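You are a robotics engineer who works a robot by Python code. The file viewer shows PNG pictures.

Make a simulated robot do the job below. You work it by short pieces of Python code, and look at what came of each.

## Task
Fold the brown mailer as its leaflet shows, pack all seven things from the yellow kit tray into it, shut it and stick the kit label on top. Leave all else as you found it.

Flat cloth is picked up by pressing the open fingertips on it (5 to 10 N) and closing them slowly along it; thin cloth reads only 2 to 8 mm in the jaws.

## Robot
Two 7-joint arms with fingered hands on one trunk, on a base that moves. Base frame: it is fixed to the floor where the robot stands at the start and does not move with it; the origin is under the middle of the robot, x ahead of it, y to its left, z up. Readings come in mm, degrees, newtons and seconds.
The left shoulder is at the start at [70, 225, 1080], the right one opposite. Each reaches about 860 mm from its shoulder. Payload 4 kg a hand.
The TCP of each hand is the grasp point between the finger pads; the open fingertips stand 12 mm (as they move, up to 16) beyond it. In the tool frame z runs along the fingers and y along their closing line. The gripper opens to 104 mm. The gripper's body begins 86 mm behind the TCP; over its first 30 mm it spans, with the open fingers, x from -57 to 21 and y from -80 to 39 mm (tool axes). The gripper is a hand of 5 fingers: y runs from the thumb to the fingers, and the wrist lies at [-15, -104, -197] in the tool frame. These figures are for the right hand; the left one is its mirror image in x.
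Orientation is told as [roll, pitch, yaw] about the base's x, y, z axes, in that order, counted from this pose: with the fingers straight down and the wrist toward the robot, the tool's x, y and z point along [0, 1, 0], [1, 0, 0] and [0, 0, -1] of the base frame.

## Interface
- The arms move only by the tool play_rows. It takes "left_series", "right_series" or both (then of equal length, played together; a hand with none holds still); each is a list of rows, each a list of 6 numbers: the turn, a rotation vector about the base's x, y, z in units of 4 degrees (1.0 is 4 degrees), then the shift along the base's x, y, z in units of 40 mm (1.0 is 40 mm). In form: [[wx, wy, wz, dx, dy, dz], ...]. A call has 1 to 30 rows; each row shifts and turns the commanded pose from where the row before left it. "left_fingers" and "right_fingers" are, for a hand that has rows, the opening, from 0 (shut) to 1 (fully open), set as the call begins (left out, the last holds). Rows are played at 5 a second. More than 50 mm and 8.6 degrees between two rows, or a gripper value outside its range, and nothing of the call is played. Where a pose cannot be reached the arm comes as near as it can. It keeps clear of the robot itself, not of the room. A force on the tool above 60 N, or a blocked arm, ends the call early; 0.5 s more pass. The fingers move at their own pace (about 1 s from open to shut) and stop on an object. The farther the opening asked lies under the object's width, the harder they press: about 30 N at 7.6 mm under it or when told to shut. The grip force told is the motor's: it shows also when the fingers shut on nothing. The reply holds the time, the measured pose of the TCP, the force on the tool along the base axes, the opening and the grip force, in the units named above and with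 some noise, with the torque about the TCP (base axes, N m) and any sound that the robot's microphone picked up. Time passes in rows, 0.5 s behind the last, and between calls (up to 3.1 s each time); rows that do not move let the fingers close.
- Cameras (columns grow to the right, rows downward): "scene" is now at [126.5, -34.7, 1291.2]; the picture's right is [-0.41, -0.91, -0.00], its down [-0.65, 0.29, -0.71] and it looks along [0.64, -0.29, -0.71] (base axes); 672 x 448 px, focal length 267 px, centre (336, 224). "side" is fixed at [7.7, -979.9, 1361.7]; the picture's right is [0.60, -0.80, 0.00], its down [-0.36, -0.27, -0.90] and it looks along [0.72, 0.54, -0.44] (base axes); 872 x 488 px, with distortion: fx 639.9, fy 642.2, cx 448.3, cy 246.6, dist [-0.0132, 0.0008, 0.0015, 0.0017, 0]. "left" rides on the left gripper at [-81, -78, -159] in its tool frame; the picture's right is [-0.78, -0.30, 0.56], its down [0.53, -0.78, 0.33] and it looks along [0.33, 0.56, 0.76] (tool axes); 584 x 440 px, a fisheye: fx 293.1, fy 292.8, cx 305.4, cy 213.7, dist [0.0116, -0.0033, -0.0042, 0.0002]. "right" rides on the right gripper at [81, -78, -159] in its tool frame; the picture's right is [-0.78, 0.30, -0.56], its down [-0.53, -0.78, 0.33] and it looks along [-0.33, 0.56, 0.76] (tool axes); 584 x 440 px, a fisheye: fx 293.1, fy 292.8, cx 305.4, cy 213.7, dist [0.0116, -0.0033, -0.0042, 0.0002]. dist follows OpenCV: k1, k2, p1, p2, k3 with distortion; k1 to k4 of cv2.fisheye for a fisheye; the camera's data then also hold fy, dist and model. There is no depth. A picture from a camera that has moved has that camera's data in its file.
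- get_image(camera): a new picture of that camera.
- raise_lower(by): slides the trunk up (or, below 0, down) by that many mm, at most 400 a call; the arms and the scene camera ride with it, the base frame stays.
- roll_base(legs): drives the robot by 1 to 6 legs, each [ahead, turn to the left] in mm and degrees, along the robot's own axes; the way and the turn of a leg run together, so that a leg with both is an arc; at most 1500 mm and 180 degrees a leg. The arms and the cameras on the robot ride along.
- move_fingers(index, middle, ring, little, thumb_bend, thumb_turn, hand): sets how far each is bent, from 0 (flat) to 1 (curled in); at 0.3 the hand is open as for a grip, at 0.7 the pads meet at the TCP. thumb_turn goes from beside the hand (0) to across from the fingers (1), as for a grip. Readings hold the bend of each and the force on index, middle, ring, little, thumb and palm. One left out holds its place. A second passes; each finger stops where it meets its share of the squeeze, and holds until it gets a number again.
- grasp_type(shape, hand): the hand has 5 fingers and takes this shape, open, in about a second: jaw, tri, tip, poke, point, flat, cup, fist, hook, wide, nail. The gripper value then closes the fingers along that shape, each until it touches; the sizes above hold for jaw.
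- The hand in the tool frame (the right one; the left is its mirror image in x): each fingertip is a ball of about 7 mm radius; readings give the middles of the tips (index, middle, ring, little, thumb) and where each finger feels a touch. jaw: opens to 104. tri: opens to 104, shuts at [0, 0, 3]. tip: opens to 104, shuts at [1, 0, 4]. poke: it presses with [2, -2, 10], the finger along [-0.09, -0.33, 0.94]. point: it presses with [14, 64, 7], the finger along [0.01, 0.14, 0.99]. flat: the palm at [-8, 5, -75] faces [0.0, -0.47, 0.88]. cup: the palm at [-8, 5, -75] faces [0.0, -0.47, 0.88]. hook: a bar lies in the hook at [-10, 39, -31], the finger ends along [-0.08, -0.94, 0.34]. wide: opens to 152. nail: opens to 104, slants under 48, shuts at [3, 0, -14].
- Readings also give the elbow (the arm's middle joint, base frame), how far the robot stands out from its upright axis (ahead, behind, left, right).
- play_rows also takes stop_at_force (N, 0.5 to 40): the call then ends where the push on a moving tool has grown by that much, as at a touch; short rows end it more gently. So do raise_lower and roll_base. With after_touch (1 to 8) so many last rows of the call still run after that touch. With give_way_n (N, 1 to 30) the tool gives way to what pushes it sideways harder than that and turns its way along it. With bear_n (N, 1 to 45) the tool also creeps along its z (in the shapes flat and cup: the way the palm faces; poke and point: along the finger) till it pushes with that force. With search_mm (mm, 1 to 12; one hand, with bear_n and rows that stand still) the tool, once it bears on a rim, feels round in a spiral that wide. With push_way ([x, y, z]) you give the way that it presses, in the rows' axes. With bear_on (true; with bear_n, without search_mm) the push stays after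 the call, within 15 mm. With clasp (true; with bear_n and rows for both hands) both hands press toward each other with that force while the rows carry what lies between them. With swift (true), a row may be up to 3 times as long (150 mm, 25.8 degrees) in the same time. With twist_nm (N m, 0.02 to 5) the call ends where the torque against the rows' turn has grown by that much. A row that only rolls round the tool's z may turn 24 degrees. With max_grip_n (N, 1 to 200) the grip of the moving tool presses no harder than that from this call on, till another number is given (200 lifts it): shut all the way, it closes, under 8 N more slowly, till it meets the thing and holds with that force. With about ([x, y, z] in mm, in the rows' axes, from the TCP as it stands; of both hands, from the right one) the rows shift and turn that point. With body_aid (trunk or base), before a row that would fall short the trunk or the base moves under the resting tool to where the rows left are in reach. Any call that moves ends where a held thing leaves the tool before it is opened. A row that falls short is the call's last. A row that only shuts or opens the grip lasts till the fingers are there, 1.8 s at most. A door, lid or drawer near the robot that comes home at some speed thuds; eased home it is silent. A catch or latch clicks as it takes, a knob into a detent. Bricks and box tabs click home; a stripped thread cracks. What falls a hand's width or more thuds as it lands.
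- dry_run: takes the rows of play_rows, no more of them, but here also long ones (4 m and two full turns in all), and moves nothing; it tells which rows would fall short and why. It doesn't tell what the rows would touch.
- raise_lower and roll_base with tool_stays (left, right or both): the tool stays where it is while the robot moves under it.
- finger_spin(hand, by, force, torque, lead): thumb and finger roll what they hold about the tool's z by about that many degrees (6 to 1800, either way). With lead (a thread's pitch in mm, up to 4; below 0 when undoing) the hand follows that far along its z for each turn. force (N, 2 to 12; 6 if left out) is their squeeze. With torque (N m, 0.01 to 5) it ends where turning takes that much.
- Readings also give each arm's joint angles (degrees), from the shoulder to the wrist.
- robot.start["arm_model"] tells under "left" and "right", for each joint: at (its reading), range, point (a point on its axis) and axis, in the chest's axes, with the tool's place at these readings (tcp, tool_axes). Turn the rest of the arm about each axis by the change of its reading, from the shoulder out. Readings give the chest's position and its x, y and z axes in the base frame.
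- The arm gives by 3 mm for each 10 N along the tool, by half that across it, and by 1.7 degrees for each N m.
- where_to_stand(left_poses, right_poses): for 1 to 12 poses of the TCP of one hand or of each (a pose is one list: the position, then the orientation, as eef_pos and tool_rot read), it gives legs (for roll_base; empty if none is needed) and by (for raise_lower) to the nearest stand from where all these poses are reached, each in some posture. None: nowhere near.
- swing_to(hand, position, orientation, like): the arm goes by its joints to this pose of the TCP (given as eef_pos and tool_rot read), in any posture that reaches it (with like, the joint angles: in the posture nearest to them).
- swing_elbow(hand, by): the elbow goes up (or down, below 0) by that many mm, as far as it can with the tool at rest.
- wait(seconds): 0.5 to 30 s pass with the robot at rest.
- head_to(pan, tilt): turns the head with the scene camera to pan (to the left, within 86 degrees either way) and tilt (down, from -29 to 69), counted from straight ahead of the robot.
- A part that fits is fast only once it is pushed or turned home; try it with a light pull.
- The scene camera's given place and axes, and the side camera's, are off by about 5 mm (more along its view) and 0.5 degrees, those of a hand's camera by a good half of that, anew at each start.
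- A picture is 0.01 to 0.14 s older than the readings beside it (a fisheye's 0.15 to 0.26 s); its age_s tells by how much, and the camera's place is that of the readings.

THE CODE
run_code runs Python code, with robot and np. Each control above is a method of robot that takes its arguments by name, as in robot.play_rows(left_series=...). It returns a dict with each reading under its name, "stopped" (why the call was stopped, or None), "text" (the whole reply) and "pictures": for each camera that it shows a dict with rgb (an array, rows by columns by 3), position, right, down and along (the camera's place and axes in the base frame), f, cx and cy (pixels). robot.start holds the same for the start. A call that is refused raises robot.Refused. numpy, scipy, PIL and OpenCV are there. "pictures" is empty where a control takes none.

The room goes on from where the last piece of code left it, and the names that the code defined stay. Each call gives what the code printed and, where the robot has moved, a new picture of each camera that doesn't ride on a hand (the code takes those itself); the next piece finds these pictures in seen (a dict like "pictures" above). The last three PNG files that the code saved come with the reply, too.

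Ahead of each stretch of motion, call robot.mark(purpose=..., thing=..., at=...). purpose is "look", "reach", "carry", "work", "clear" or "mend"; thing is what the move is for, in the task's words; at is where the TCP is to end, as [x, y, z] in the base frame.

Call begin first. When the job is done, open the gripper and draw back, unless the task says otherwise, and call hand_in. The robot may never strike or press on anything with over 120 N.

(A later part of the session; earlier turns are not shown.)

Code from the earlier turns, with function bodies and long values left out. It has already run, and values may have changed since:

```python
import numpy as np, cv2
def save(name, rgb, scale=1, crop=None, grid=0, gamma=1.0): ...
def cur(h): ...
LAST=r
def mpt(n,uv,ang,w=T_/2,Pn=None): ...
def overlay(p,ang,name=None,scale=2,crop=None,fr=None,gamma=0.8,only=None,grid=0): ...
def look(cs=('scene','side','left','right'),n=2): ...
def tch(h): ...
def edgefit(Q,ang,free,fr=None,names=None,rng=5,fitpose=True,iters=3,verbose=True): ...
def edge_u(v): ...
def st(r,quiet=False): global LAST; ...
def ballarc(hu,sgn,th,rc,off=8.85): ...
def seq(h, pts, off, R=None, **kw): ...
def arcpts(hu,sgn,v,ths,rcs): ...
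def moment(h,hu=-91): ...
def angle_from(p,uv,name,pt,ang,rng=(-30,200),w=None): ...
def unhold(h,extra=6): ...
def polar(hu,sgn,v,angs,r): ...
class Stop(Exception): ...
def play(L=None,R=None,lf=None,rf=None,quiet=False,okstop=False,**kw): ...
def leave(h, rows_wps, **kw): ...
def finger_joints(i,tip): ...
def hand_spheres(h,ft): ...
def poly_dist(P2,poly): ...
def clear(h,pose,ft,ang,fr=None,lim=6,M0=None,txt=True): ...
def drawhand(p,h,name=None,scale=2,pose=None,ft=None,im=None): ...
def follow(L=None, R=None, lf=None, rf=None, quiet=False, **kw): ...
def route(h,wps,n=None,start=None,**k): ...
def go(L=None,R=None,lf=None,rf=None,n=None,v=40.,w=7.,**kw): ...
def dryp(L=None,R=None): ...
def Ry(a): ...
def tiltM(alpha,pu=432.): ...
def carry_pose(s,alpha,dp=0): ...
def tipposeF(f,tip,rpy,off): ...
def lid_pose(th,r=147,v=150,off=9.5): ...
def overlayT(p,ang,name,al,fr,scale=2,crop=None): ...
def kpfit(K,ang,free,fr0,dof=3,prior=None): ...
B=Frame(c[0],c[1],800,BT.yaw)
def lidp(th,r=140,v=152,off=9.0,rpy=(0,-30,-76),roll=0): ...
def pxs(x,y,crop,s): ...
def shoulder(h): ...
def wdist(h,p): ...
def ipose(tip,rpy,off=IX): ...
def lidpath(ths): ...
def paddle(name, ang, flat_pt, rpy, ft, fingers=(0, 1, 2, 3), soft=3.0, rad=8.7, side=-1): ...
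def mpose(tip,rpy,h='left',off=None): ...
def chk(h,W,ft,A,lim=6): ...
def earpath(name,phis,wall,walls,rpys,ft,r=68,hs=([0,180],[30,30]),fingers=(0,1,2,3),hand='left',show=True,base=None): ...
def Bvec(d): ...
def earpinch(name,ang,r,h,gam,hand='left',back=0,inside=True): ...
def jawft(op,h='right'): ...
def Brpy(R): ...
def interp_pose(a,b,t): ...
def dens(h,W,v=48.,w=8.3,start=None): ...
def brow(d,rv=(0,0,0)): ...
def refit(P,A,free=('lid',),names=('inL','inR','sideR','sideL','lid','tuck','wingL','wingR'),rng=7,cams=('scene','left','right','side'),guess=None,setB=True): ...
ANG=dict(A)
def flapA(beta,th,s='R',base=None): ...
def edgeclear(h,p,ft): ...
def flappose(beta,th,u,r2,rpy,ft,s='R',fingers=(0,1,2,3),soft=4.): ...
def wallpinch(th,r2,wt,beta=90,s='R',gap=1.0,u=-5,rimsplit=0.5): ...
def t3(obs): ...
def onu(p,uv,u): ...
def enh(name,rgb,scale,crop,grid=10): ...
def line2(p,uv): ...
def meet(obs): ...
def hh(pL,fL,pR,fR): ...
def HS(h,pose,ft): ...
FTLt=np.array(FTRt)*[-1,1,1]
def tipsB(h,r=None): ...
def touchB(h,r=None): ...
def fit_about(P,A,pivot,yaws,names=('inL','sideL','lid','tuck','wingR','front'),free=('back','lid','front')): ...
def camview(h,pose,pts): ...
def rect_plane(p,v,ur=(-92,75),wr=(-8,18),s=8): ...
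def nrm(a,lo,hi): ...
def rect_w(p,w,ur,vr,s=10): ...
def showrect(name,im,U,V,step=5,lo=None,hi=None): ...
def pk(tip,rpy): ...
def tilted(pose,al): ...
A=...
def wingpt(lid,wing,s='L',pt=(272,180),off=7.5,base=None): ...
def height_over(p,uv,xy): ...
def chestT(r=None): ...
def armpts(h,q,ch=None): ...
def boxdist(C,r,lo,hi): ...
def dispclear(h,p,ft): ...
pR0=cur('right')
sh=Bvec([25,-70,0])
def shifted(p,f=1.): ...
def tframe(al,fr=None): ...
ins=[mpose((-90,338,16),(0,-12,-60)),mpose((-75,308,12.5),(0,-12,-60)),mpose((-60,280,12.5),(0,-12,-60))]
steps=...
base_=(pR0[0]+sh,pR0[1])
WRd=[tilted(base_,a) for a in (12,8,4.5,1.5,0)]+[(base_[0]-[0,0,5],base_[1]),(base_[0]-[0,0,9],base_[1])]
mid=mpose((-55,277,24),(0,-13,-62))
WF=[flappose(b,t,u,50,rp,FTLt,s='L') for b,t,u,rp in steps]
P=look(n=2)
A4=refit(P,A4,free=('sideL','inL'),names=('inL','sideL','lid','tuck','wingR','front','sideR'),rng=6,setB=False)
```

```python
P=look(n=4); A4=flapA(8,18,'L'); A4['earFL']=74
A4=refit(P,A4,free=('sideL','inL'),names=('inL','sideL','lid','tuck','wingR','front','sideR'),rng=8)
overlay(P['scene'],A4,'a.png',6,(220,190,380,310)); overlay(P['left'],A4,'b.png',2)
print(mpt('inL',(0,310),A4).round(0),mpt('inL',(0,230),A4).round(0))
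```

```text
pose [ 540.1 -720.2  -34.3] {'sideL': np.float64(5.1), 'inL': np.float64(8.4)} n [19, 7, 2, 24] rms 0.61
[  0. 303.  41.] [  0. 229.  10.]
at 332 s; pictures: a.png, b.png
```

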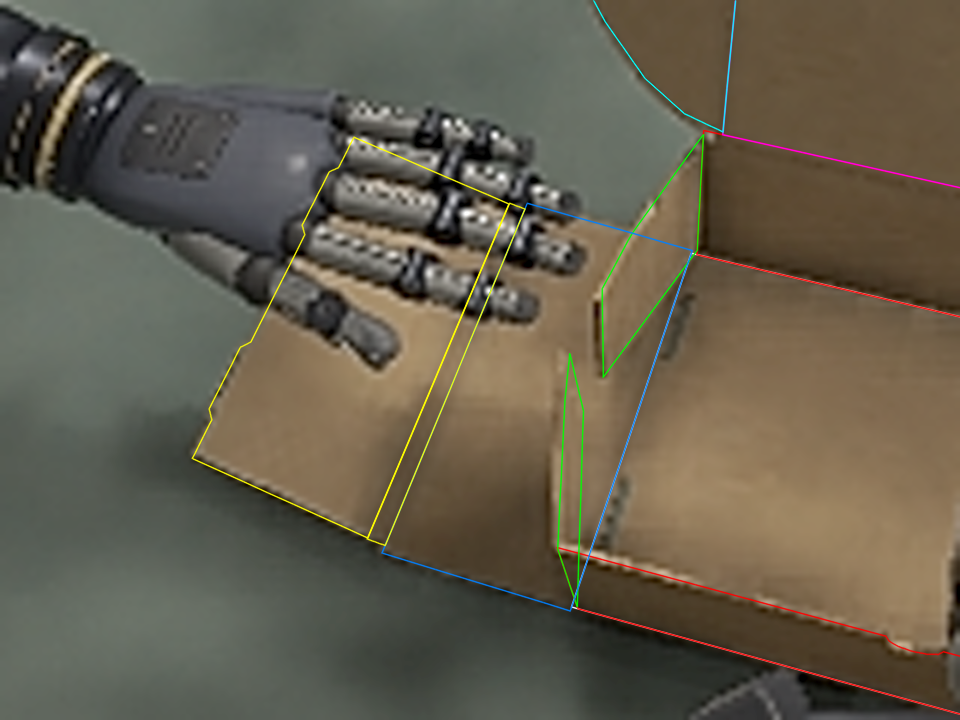

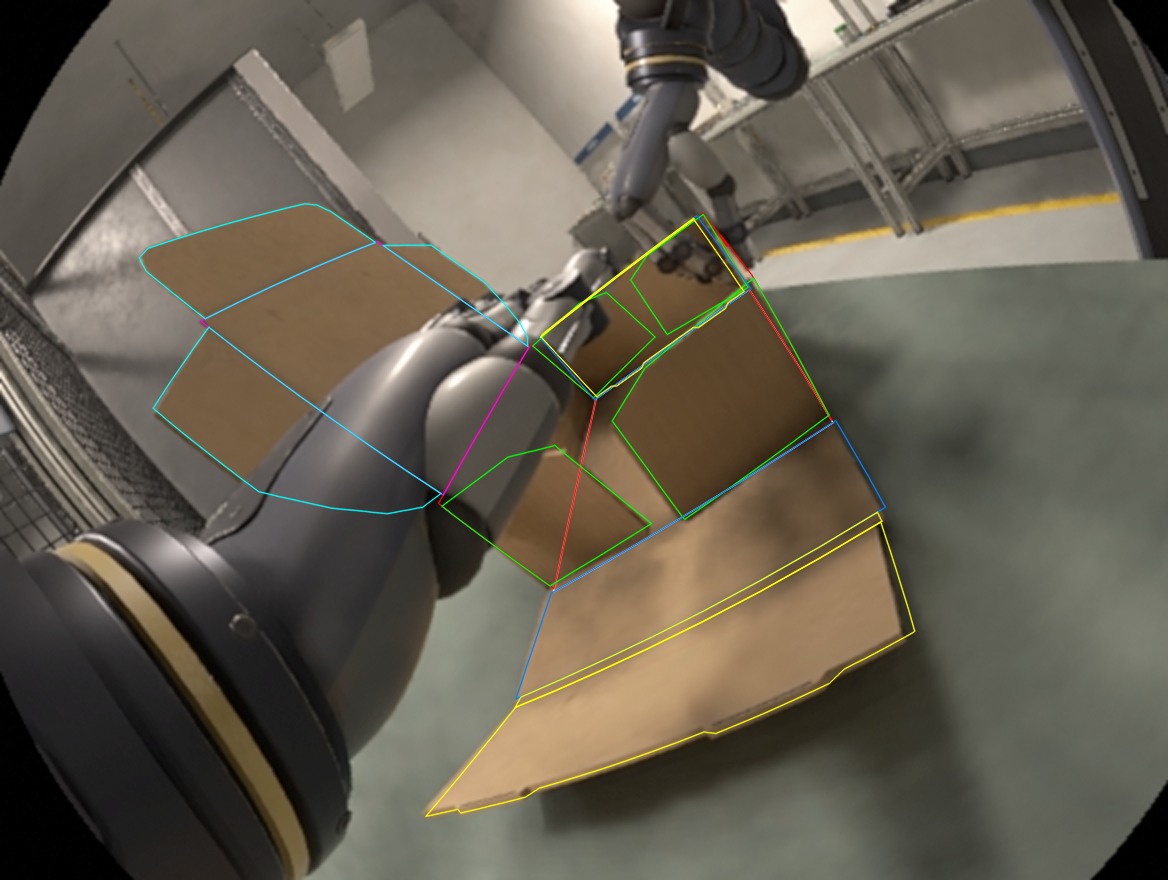

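```python
Ar=dict(A4)
rp0=(0,-18,-72)
back=dens('left',route('left',[mpose((-25,270,105),(0,-26,-82)),mpose((-45,335,55),(0,-19,-72)),mpose((-48,332,15),rp0)]))
ins=[mpose((-38,300,14),rp0),mpose((-28,270,14.5),rp0)]
steps=[(13,21,-24,(0,-19,-74)),(23,25,-19,(0,-21,-78)),(34,28,-14,(0,-23,-82)),(45,30,-10,(0,-25,-86)),(56,31,-7,(0,-26,-90)),(67,32,-6,(0,-26,-90)),(78,33,-6,(0,-25,-90))]
WF=[flappose(b,t,u,32,rp,FTLt,s='L') for b,t,u,rp in steps]
for p in back+ins: print(B.l(p[0]+p[1]@FTLt[1]).round(0),wdist('left',p),dispclear('left',p,FTLt),clear('left',p,FTLt,Ar,lim=8))
for (b,t,u,rp),p in zip(steps,WF): print(b,B.l(p[0]+p[1]@FTLt[1]).round(0),wdist('left',p),dispclear('left',p,FTLt),clear('left',p,FTLt,flapA(b,t,'L'),lim=8))
for b in (70,65,60,55): print(b,clear('left',WF[-1],jawft(1.0,'left'),flapA(b,28,'L'),lim=12))
print(dryp(L=dens('left',back+ins+WF)))
```

```text
[-11. 172. 133.] 554.0 222.0 
[-15. 204. 124.] 554.0 195.0 
[-20. 236. 115.] 557.0 170.0 
[-25. 269. 105.] 561.0 146.0 
[-33. 296.  85.] 560.0 118.0 
[-41. 323.  64.] 560.0 92.0 
[-47. 333.  34.] 569.0 72.0 
[-48. 332.  15.] 577.0 67.0 middle-table:7.7
[-38. 300.  14.] 564.0 97.0 middle-table:6.7
[-28. 270.  14.] 553.0 127.0 index-inL:-2.6, middle-inL:2.8, ring-inL:6.3, thumb-inL:6.4, middle-table:7.2
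13 [-15. 256.  32.] 553.0 146.0 index-inL:-0.0, middle-inL:0.0, ring-inL:6.1
23 [-13. 248.  54.] 556.0 155.0 middle-inL:0.0, index-inL:2.8
34 [-11. 235.  77.] 558.0 171.0 middle-inL:0.0, index-inL:5.8
45 [ -9. 218.  95.] 561.0 191.0 middle-inL:-0.0
56 [ -8. 198. 109.] 563.0 214.0 middle-inL:-0.0
67 [ -7. 176. 119.] 550.0 232.0 middle-inL:-0.0
78 [ -7. 152. 124.] 535.0 253.0 middle-inL:0.0
70 middle-rimL:8.0, middle-inL:8.2, index-rimL:8.3, ring-rimL:8.4, ring-inL:8.4, index-inL:8.4, middle-sideL:8.9, index-sideL:9.5, ring-sideL:10.9
65 middle-rimL:0.3, middle-inL:0.3, index-rimL:0.7, index-inL:0.7, ring-inL:1.1, ring-rimL:1.4, middle-sideL:3.7, index-sideL:4.5, ring-sideL:6.8
60 middle-inL:-7.0, index-inL:-6.6, ring-inL:-6.4, middle-rimL:-5.8, index-rimL:-4.8, ring-rimL:-1.8, middle-sideL:2.1, index-sideL:3.1, little-inL:3.8, ring-sideL:6.1
55 ring-inL:-9.3, index-inL:-9.3, middle-inL:-9.3, little-inL:-5.5, middle-rimL:-0.5, index-rimL:-0.0, ring-rimL:2.6, middle-sideL:5.4, index-sideL:6.2, ring-sideL:9.3
every row is in reach
at 332 s; pictures: scene, side
```

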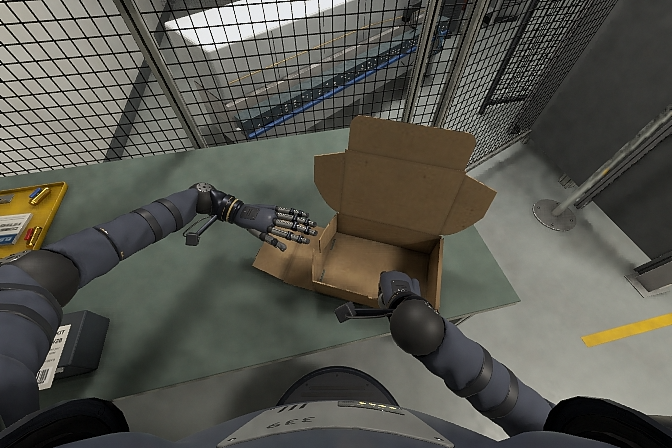

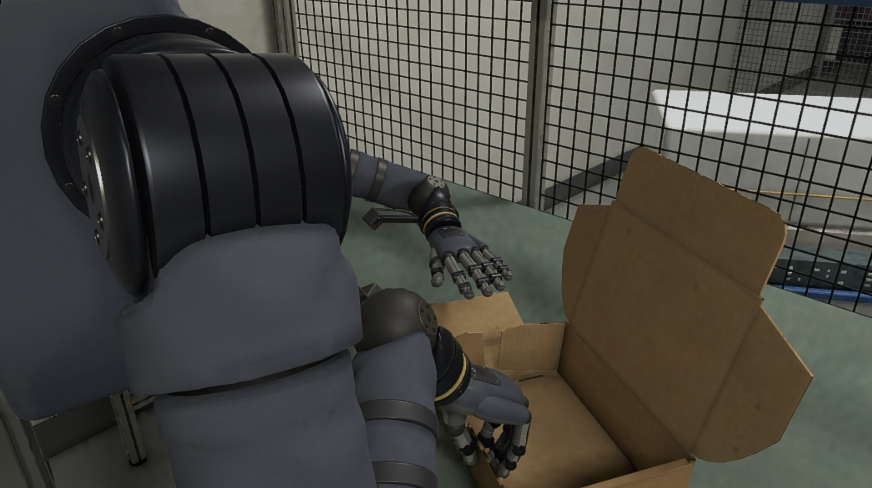

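```python
robot.mark(purpose='mend',thing='left side flap of the mailer, which slid off the fingers: get under it again',at=[float(x) for x in ins[-1][0]])
r=follow(L=dens('left',back+ins,v=42.)); print(touchB('left'),tipsB('left')[:3])
robot.mark(purpose='work',thing='left side wall of the mailer: fold it up',at=[float(x) for x in WF[-1][0]])
r=follow(L=dens('left',WF[:3],v=26.)); print(touchB('left'),tipsB('left')[:3])
P=look(n=2); A4=flapA(34,28,'L'); A4['earFL']=74
overlay(P['scene'],A4,'a.png',6,(220,190,380,310)); overlay(P['left'],A4,'b.png',2)
```

```text
t 334.6
   L [-64.9, 357.7, -37.5] [-0.2, -17.8, -71.8] F [0.1, 0.3, -1.2] open 0.3 ff [0.0, 0.1, 0.0, 0.1, 0.1, 0.0]
   R [-93.2, -28.8, 55.1] [0.4, 2.1, 10.1] F [-0.0, -1.9, 18.1] open 0.0 ff [16.7, 7.9, 3.1, 0.0, 26.5, 0.0]
[] [[-49.6, 276.2, 11.5], [-25.4, 270.3, 12.7], [-7.3, 286.2, 15.5]]
t 335.9
   L [-36.9, 322.6, 21.8] [-0.0, -22.9, -81.8] F [-0.5, 1.2, -0.8] open 0.3 ff [0.0, 2.2, 0.1, 0.1, 0.1, 0.1]
   R [-93.3, -28.7, 55.1] [0.4, 2.1, 10.1] F [-0.0, -2.3, 17.9] open 0.0 ff [16.9, 8.0, 3.1, 0.0, 26.7, 0.0]
[None, [-15.4, 227.5, 81.4], None, None, None] [[-36.8, 244.2, 77.9], [-12.1, 235.1, 78.9], [6.5, 247.2, 82.3]]
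at 336 s; pictures: scene, side, a.png, b.png
```

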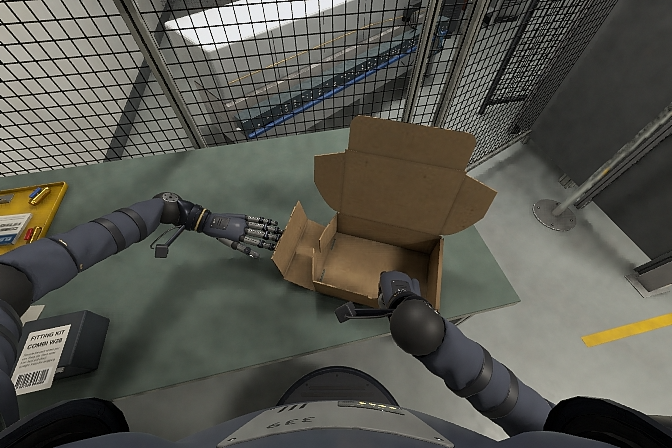

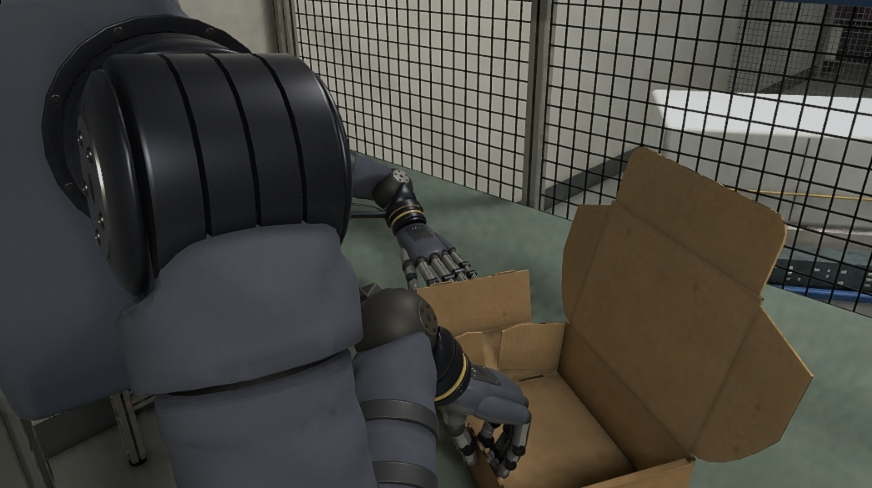

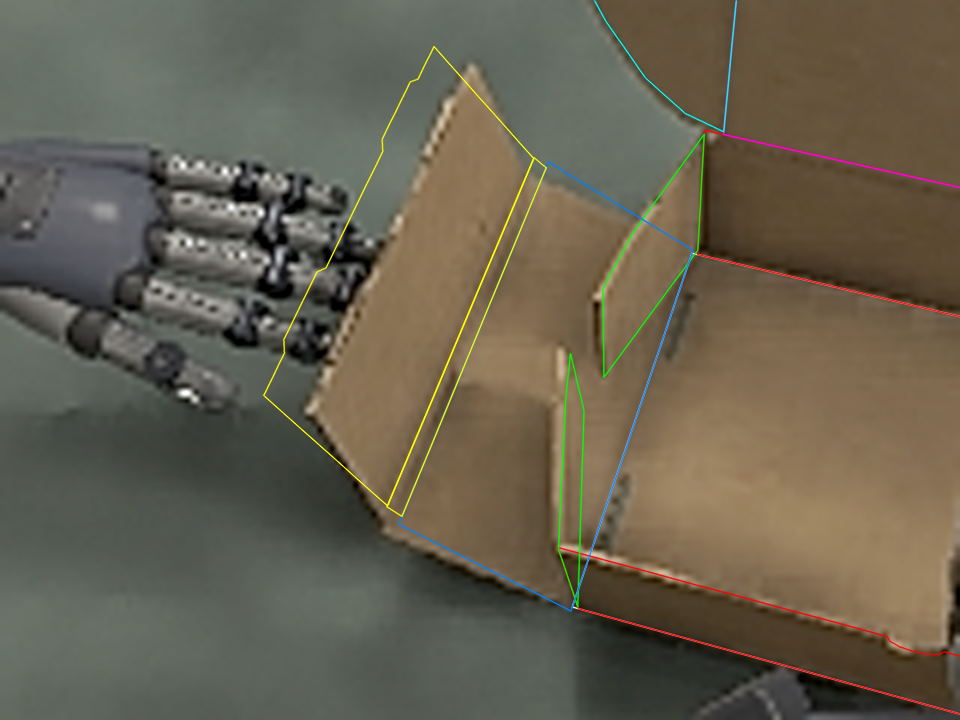

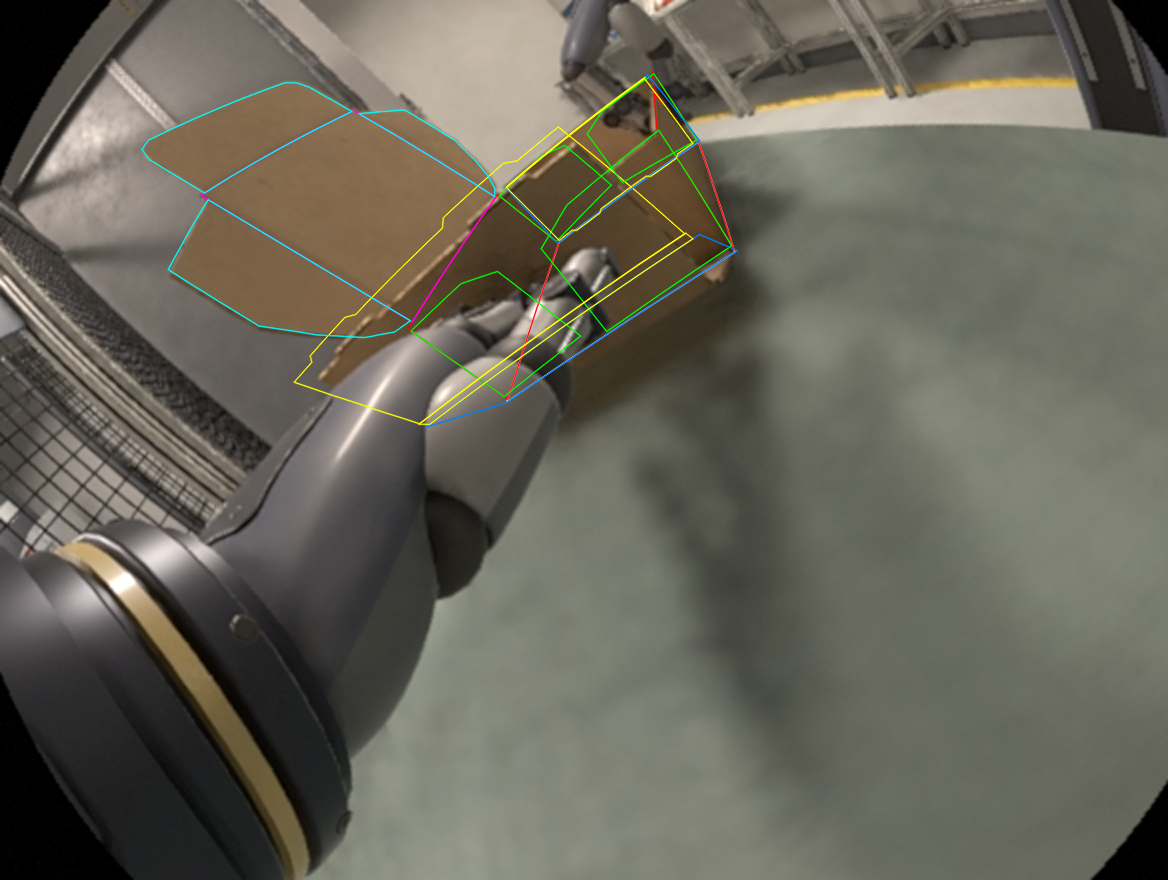

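```python
def flapfit(P,b,t,cams=('scene','left','right')):
    a=flapA(b,t,'L'); a['earFL']=74
    def prj(x):
        aa=dict(a); aa.update(sideL=x[0],rimL=x[1]/2,inL=x[1]/2); return aa
    fr=B
    for rg in (9,5,4):
        _,aa=edgefit({k:P[k] for k in cams},a,['sideL','inL'],fr=B,names=['inL','sideL'],rng=rg,fitpose=False,iters=2,verbose=(rg==4))
        a=prj([aa['sideL'],aa['rimL']+aa['inL']])
    return a
a=flapfit(P,24,55); print(a['sideL'],a['rimL']*2)
steps=[(36,44,-13,43,(0,-24,-84)),(47,38,-10,42,(0,-25,-87)),(58,36,-7,41,(0,-26,-90)),(69,36,-6,40,(0,-26,-90)),(79,37,-6,39,(0,-25,-90))]
WF=[flappose(b,t,u,r2,rp,FTLt,s='L') for b,t,u,r2,rp in steps]
print([B.l(p[0]+p[1]@FTLt[1]).round(0) for p in WF])
r=follow(L=dens('left',WF,v=26.)); print(touchB('left'),tipsB('left')[:3])
P=look(n=2); a=flapfit(P,79,37); print(a['sideL'],a['rimL']*2)
overlay(P['scene'],a,'a.png',6,(240,190,400,310)); overlay(P['right'],a,'b.png',2); overlay(P['left'],a,'c.png',2)
```

```text
pose [ 540.1 -720.2  -34.3] {'sideL': np.float64(26.1), 'inL': np.float64(26.0)} n [13, 3] rms 0.22
26.1103884135405 52.176224743789774
[array([-12., 226.,  97.]), array([-10., 211., 110.]), array([ -8., 191., 121.]), array([ -7., 167., 128.]), array([ -7., 144., 130.])]
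t 337.4
   L [-16.6, 229.2, 67.8] [0.2, -25.3, -90.1] F [-0.9, -0.3, 0.4] open 0.3 ff [0.1, 0.0, 0.0, 0.1, 0.1, 0.1]
   R [-93.2, -28.8, 55.0] [0.4, 2.1, 10.1] F [-1.0, -2.1, 17.7] open 0.0 ff [16.8, 7.8, 3.0, 0.0, 26.5, 0.1]
[] [[-27.8, 154.4, 124.4], [-5.3, 142.6, 126.2], [15.4, 151.0, 131.8]]
pose [ 540.1 -720.2  -34.3] {'sideL': np.float64(87.8), 'inL': np.float64(18.9)} n [] rms 0.0
87.75484906731947 37.87867998299198
at 337 s; pictures: scene, side, a.png, b.png, c.png
```

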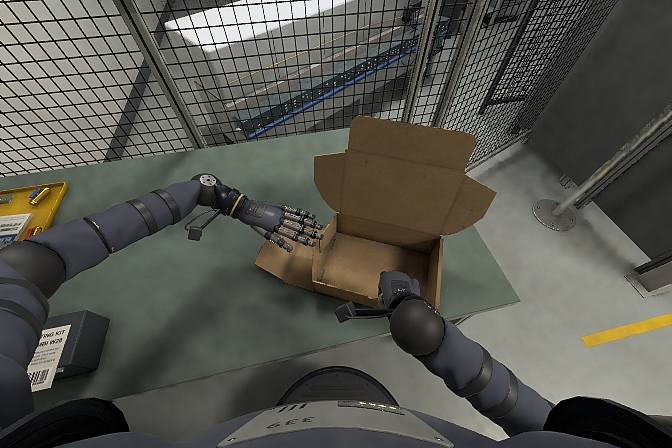

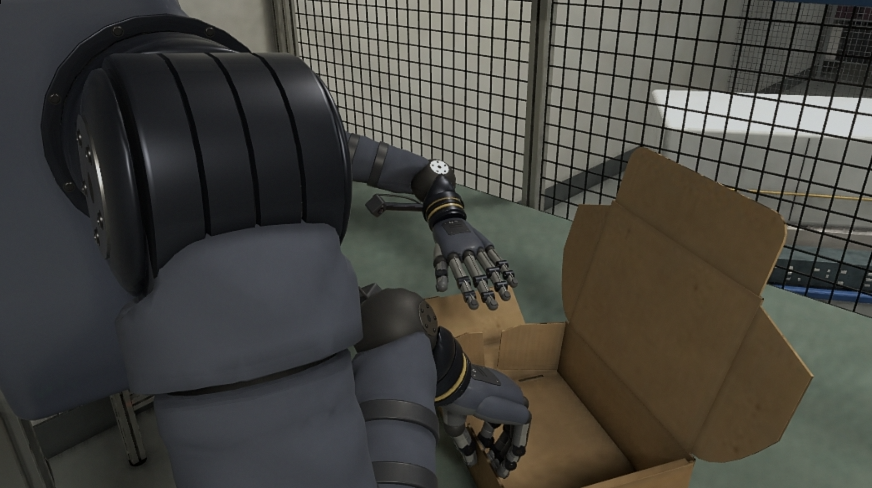

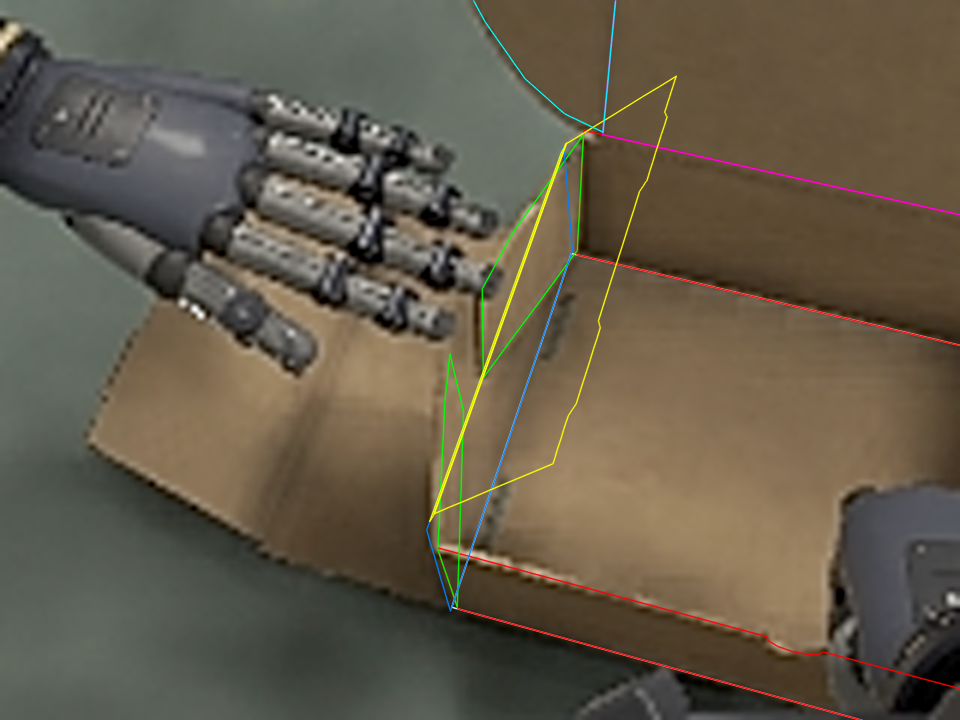

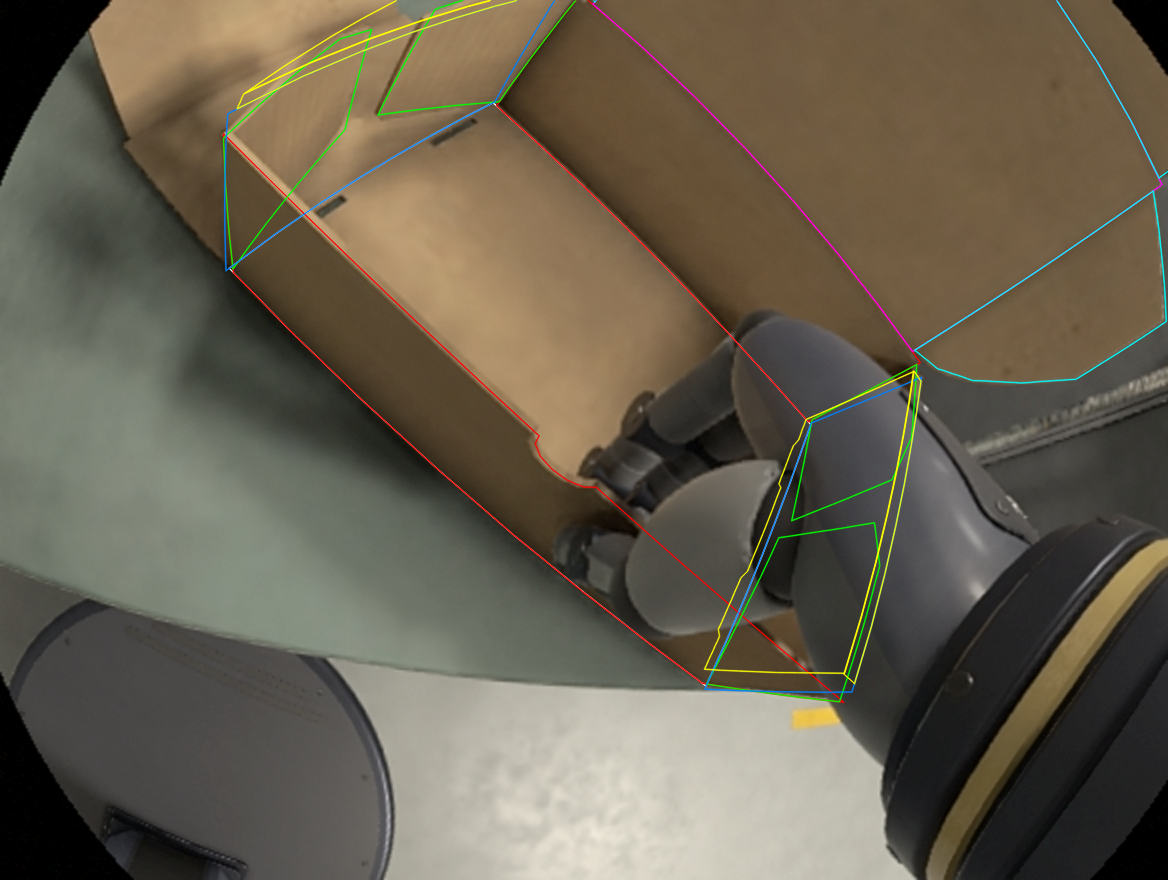

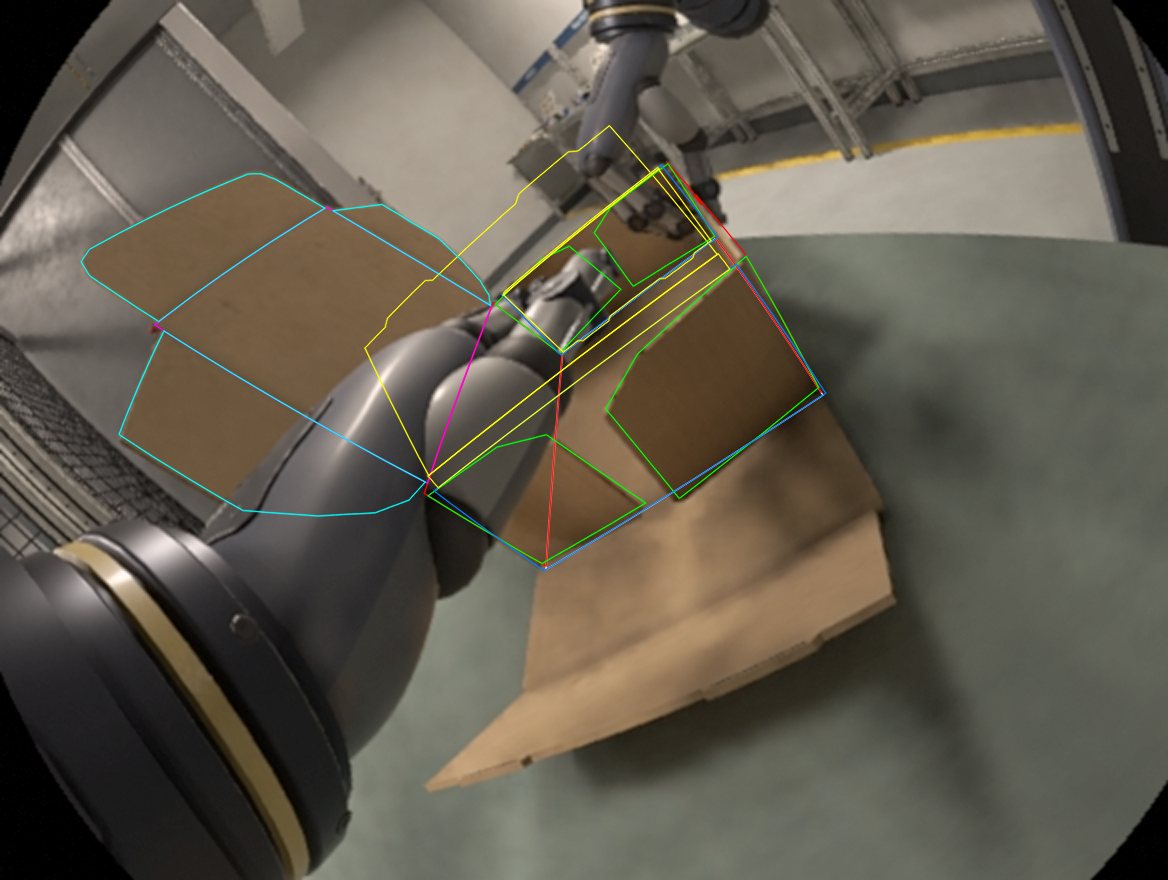

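```python
Ar=flapfit(P,6,28); print(Ar['sideL'],Ar['rimL']*2,mpt('inL',(0,312),Ar).round(0))
rp0=(0,-18,-74)
back=dens('left',route('left',[mpose((-22,265,112),(0,-22,-82)),mpose((-42,328,68),(0,-19,-74)),mpose((-44,322,16),rp0)]))
ins=[mpose((-34,285,14),(0,-18,-76)),mpose((-24,245,14),(0,-18,-80)),mpose((-14,212,15),(0,-18,-84))]
def outerpose(b,r,u,rp,ft,th=28): return paddle('sideL',flapA(b,th,'L'),(u,138.5+r),rp,ft,(0,1,2,3),soft=4.)
st2=[(28,68,-10,(0,-17,-87)),(42,69,-7,(0,-15,-90)),(56,70,-6,(0,-12,-90)),(68,71,-6,(0,-10,-90)),(78,72,-6,(0,-8,-90))]
WF=[outerpose(b,r_,u,rp,FTLt) for b,r_,u,rp in st2]
for p in back+ins[:1]: print(B.l(p[0]+p[1]@FTLt[1]).round(0),wdist('left',p),dispclear('left',p,FTLt),clear('left',p,FTLt,Ar,lim=8))
print(clear('left',ins[-1],FTLt,flapA(19,28,'L'),lim=8))
for (b,r_,u,rp),p in zip(st2,WF): print(b,B.l(p[0]+p[1]@FTLt[1]).round(0),wdist('left',p),clear('left',p,FTLt,flapA(b,28,'L'),lim=8))
for b,t in ((50,30),(45,35),(42,45),(38,52)): print(b,t,clear('left',WF[-1],jawft(1.0,'left'),flapA(b,t,'L'),lim=10))
print(dryp(L=dens('left',back+ins+WF)))
FJ=jawft(0.35,'left')
cage=[(52,46,8,-22),(63,48,10,-34),(75,50,11,-43),(86,52,12,-47)]
WC=[flappose(b,t,-5,r2,(0,pt,-90),FJ,s='L',fingers=(0,1,2)) for b,t,r2,pt in cage]
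for (b,t,r2,pt),p in zip(cage,WC): print(b,[B.l(p[0]+p[1]@FJ[i]).round(0).tolist() for i in (1,4)],wdist('left',p),clear('left',p,FJ,flapA(b,t,'L'),lim=20))
for th,r2,wt in [(75,23,68),(90,26,67),(105,31,64),(120,36,59),(135,42,52),(150,48,43),(162,54,37),(172,58,34)]:
    p,op,pit,Aa=wallpinch(th,r2,wt,s='L'); print(th,round(op,2),round(pit),B.l(p[0]).round(0),wdist('left',p),hh(p,jawft(op,'left'),cur('right'),jawft(0)),clear('left',p,jawft(op,'left'),Aa,lim=4))
```

```text
pose [ 540.1 -720.2  -34.3] {'sideL': np.float64(6.0), 'inL': np.float64(15.1)} n [9, 6, 2] rms 0.24
6.016625953878117 30.250588105818963 [  0. 295.  61.]
[ -8. 160. 128.] 530.0 246.0 
[-13. 195. 122.] 533.0 217.0 
[-18. 231. 117.] 539.0 189.0 
[-22. 266. 111.] 546.0 163.0 
[-32. 295.  91.] 550.0 131.0 
[-41. 324.  71.] 557.0 99.0 
[-43. 324.  35.] 571.0 82.0 
[-44. 322.  16.] 579.0 78.0 
[-34. 285.  14.] 571.0 111.0 middle-table:6.7
index-rimL:1.8, middle-sideL:2.0, index-inL:2.0, index-sideL:2.1, middle-rimL:2.2, ring-sideL:3.3, ring-rimL:3.3, middle-inL:3.9, ring-inL:5.2, middle-table:7.7
28 [-11. 197.  22.] 570.0 middle-sideL:0.0, index-rimL:0.5, index-sideL:1.0, index-inL:1.4, ring-sideL:2.2, middle-rimL:2.2, ring-rimL:4.2, middle-inL:5.0, ring-inL:6.0
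42 [ -9. 193.  38.] 564.0 middle-sideL:0.0, ring-sideL:3.4, index-sideL:4.6, index-rimL:5.7, middle-rimL:6.1, ring-rimL:6.4, index-inL:7.8
56 [ -7. 183.  52.] 545.0 middle-sideL:0.0, ring-sideL:5.0, index-sideL:6.4, middle-rimL:7.3, ring-rimL:7.5
68 [ -7. 172.  62.] 530.0 middle-sideL:-0.0, ring-sideL:6.2, middle-rimL:7.3, index-sideL:7.9
78 [ -7. 162.  68.] 518.0 middle-sideL:0.0, ring-earBL:5.7, middle-rimL:6.8, ring-sideL:7.0
50 30 middle-rimL:3.6, middle-inL:3.6, ring-rimL:4.1, ring-inL:4.1, ring-sideL:4.5, middle-sideL:4.6, index-rimL:7.2, index-inL:7.2, index-sideL:7.3, little-rimL:8.6, little-inL:8.6, little-sideL:9.3
45 35 middle-rimL:-3.5, middle-inL:-3.5, ring-rimL:-2.9, ring-inL:-2.7, middle-sideL:-2.4, ring-sideL:-1.4, index-rimL:-0.1, index-inL:-0.1, index-sideL:0.6, little-rimL:1.5, little-inL:1.6, little-sideL:3.7
42 45 middle-rimL:-7.2, middle-inL:-7.2, ring-rimL:-6.8, ring-inL:-6.2, middle-sideL:-5.9, index-rimL:-3.8, ring-sideL:-3.5, index-inL:-3.5, index-sideL:-2.6, little-rimL:-2.3, little-inL:-2.3, little-sideL:1.6
38 52 ring-inL:-9.2, index-rimL:-9.1, middle-inL:-8.8, ring-rimL:-8.5, index-inL:-8.1, middle-rimL:-7.9, middle-sideL:-7.6, little-inL:-6.7, index-sideL:-6.2, little-rimL:-6.0, ring-sideL:-5.9, little-sideL:1.9
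every row is in reach
52 [[-4.0, 200.0, 82.0], [-15.0, 248.0, 64.0]] 518.0 middle-inL:-6.5, ring-inL:-5.0, index-inL:-4.5, middle-rimL:2.3, index-rimL:2.7, ring-rimL:5.9, little-inL:6.3, middle-sideL:9.7, index-sideL:10.1, ring-sideL:13.6
63 [[-2.0, 182.0, 95.0], [-13.0, 225.0, 68.0]] 537.0 middle-inL:0.0, index-inL:0.3, ring-inL:2.7, middle-rimL:4.0, index-rimL:4.4, ring-rimL:8.1, middle-sideL:11.7, index-sideL:12.1, little-inL:14.4, ring-sideL:15.9
75 [[-1.0, 160.0, 103.0], [-12.0, 198.0, 69.0]] 549.0 middle-inL:0.0, index-inL:0.3, ring-inL:3.7, middle-rimL:5.1, index-rimL:5.3, ring-rimL:8.9, middle-sideL:12.9, index-sideL:13.2, ring-sideL:16.6, little-inL:17.8
86 [[-1.0, 138.0, 106.0], [-12.0, 174.0, 69.0]] 551.0 middle-inL:0.0, index-inL:0.3, ring-inL:4.1, middle-rimL:6.0, index-rimL:6.2, ring-rimL:9.2, middle-sideL:14.0, index-sideL:14.1, ring-sideL:16.9, little-inL:18.5, index-earFL:19.5
75 0.34 -47 [ -5. 133.  90.] 549.0 (125.6, np.str_('index'), np.str_('index')) middle-inL:-0.3, index-inL:-0.1, thumb-sideL:0.8, ring-inL:3.6
90 0.35 -37 [ -5. 129.  86.] 528.0 (117.9, np.str_('index'), np.str_('index')) middle-inL:-0.3, index-inL:-0.0, thumb-sideL:0.8, ring-inL:3.5
105 0.38 -27 [ -5. 125.  81.] 510.0 (108.5, np.str_('index'), np.str_('index')) middle-inL:-0.3, index-inL:0.0, thumb-sideL:0.7, ring-inL:3.3
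120 0.39 -19 [ -5. 123.  72.] 499.0 (101.8, np.str_('index'), np.str_('index')) middle-inL:-0.2, index-inL:0.0, thumb-sideL:0.6, ring-inL:3.2
135 0.38 -12 [ -5. 122.  62.] 493.0 (98.6, np.str_('index'), np.str_('index')) middle-inL:-0.1, index-inL:0.1, thumb-sideL:0.5, ring-inL:2.9, thumb-earFL:3.8
150 0.33 -6 [ -5. 124.  50.] 491.0 (96.8, np.str_('index'), np.str_('index')) middle-inL:-0.0, index-inL:0.1, thumb-sideL:0.5, ring-inL:2.5, thumb-earFL:3.5
162 0.27 1 [ -5. 126.  41.] 488.0 (97.5, np.str_('index'), np.str_('index')) middle-inL:0.1, index-inL:0.2, thumb-sideL:0.4, ring-inL:2.3, thumb-earFL:3.4
172 0.2 10 [ -5. 130.  35.] 485.0 (100.0, np.str_('index'), np.str_('index')) middle-inL:0.1, index-inL:0.2, thumb-sideL:0.3, thenar-sideL:1.4, thenar-rimL:1.4, thumb-rimL:1.9, ring-inL:2.3, thumb-earFL:3.2
at 337 s; pictures: scene, side
```

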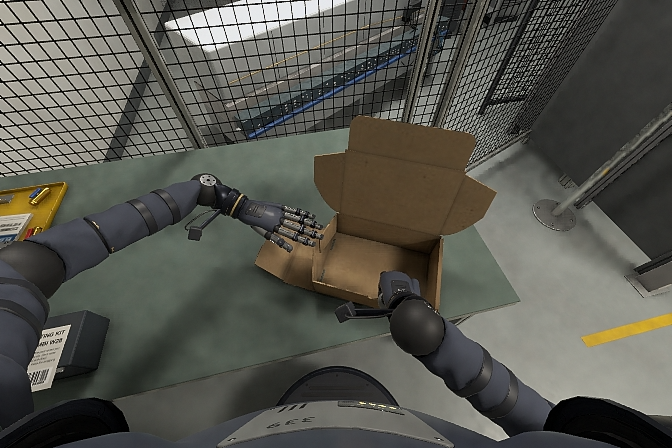

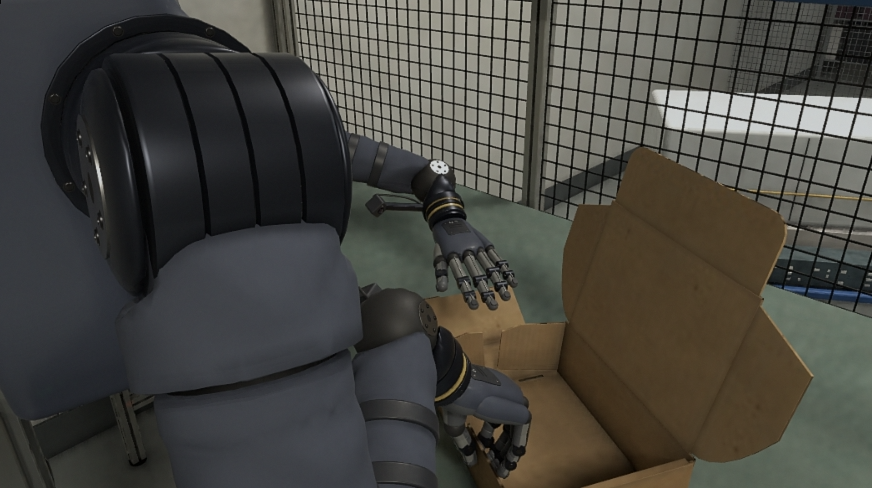

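```python
robot.mark(purpose='mend',thing='left side flap of the mailer, which slid off again: get under its outer wall',at=[float(x) for x in ins[-1][0]])
W=dens('left',back,v=42.)+dens('left',ins,v=30.,start=back[-1])
r=follow(L=W); print(touchB('left'),tipsB('left')[:3])
t=tipsB('left')[1]
if abs(t[1]-212)<8 and abs(r['left_contact_force'][0])<6:
    robot.mark(purpose='work',thing='left side wall of the mailer: fold it up',at=[float(x) for x in WF[-1][0]])
    r=follow(L=dens('left',WF,v=22.)); print(touchB('left'),tipsB('left')[:3])
P=look(n=2); a=flapfit(P,77,30); print(a['sideL'],a['rimL']*2)
overlay(P['scene'],a,'a.png',6,(240,190,400,310)); overlay(P['right'],a,'b.png',2)
```

```text
t 340.7
   L [-32.6, 312.4, -35.2] [0.2, -18.6, -83.0] F [1.4, 16.0, 2.4] open 0.3 ff [0.2, 24.5, 0.0, 0.0, 0.1, 0.1]
   R [-93.0, -31.5, 53.7] [0.0, 2.1, 9.9] F [-1.3, -11.8, 20.2] open 0.0 ff [18.9, 6.9, 1.3, 0.1, 26.9, 0.1]
[None, [-10.0, 217.2, 10.9], None, None, None] [[-33.3, 230.8, 14.0], [-6.6, 224.3, 8.1], [9.3, 232.9, 18.5]]
pose [ 540.1 -720.2  -34.3] {'sideL': np.float64(113.1), 'inL': np.float64(-43.4)} n [] rms 0.0
113.06751773987605 -86.8931785550146
at 341 s; pictures: scene, side, a.png, b.png
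```

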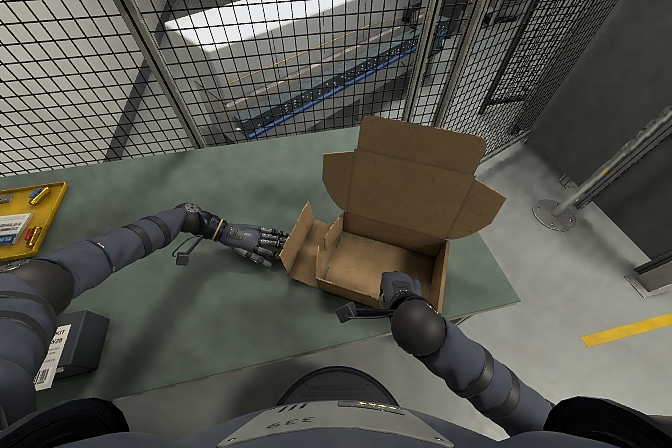

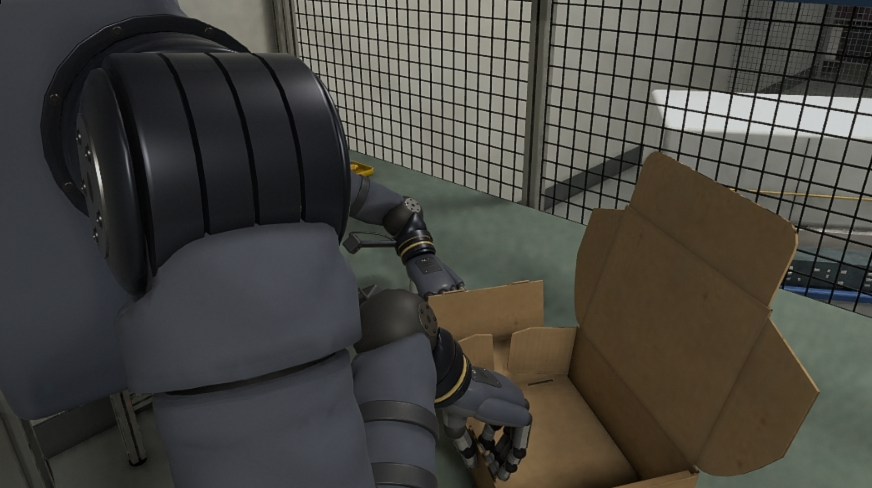

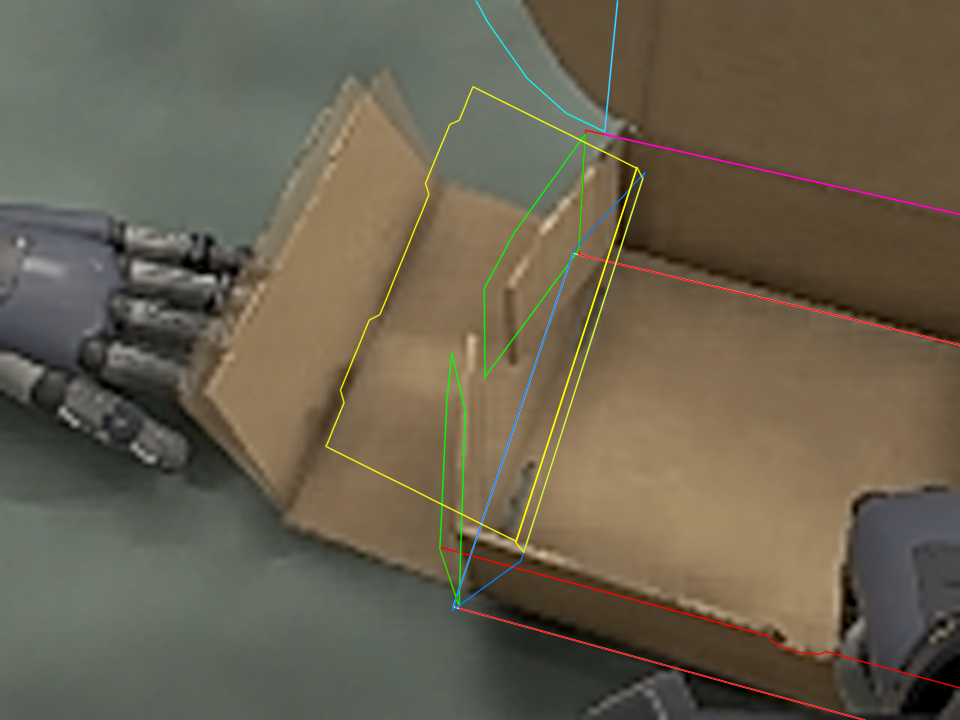

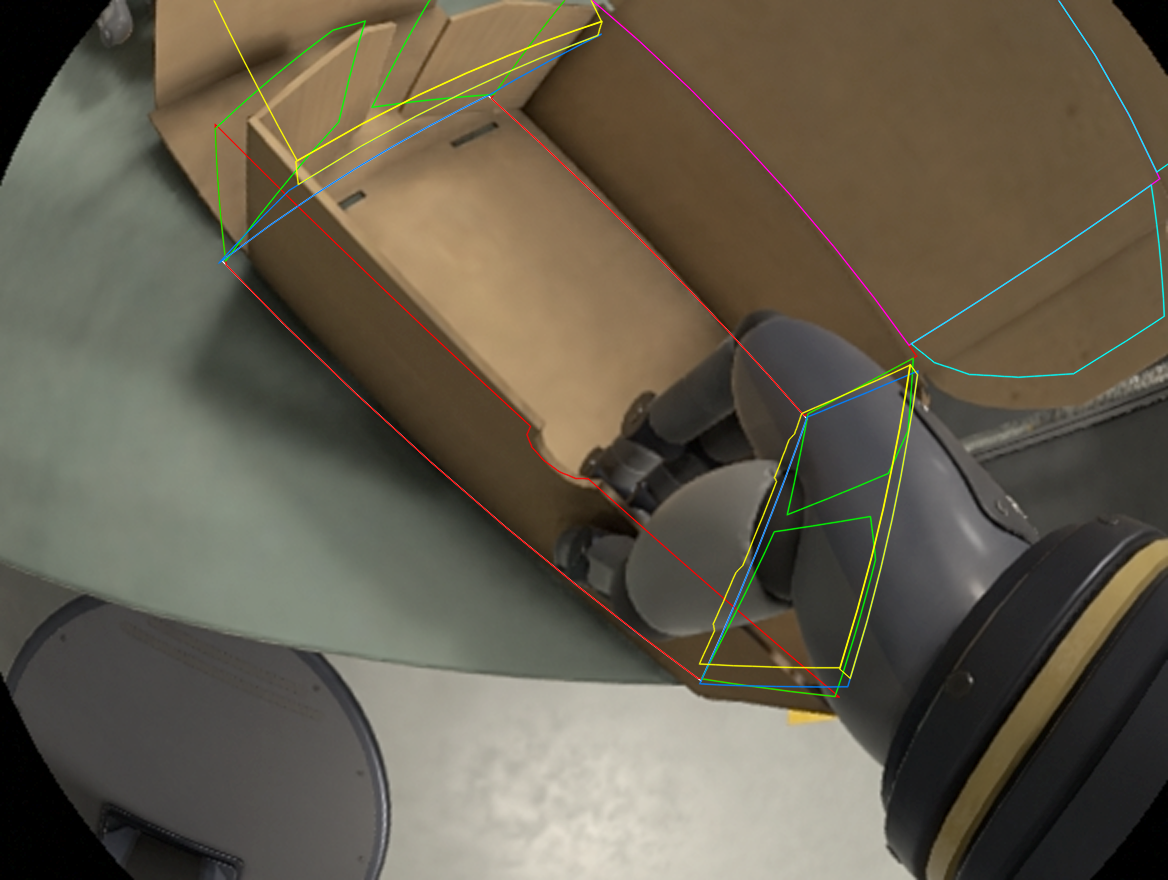

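```python
robot.mark(purpose='mend',thing='left side flap of the mailer: back the caught finger off the rim',at=[float(x) for x in B.w([-65,350,-35])])
r=st(robot.play_rows(left_series=[brow((-3,16,0)),brow((-14,20,0)),brow((-16,12,0))])); print(tipsB('left')[:3])
P=look(n=3); a=flapA(6,35,'L'); a['earFL']=74
a=refit(P,a,free=('front','back','lid','sideL','inL'),names=('inL','sideL','lid','tuck','wingR','wingL','front','sideR'),rng=9)
overlay(P['scene'],a,'a.png',4,(200,90,520,330)); overlay(P['right'],a,'b.png',2); st(LAST)
```

```text
t 342.4
   L [-66.2, 354.4, -35.5] [-0.1, -17.9, -84.2] F [-0.3, 0.2, -0.8] open 0.3 ff [0.0, 0.0, 0.0, 0.1, 0.0, 0.0]
   R [-93.4, -30.7, 55.6] [0.3, 2.0, 10.0] F [-2.1, -6.2, 18.8] open 0.0 ff [18.0, 6.9, 1.4, 0.0, 26.5, 0.0]
[[-68.5, 272.2, 12.7], [-46.8, 261.2, 16.0], [-25.9, 271.6, 17.6]]
pose [ 537.6 -728.6  -37.6] {'front': np.float64(85.0), 'back': np.float64(82.1), 'lid': np.float64(-5.9), 'sideL': np.float64(7.7), 'inL': np.float64(14.4)} n [32, 2, 1, 31] rms 0.53
t 342.4
   L [-89.4, 358.2, -35.5] [-0.1, -17.9, -80.9] F [-0.3, 0.2, -0.8] open 0.3 ff [0.0, 0.0, 0.0, 0.1, 0.0, 0.0]
   R [-94.5, -27.8, 55.6] [0.3, 2.0, 13.3] F [-1.7, -6.3, 18.8] open 0.0 ff [18.0, 6.9, 1.4, 0.0, 26.5, 0.0]
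at 342 s; pictures: scene, side, a.png, b.png
```

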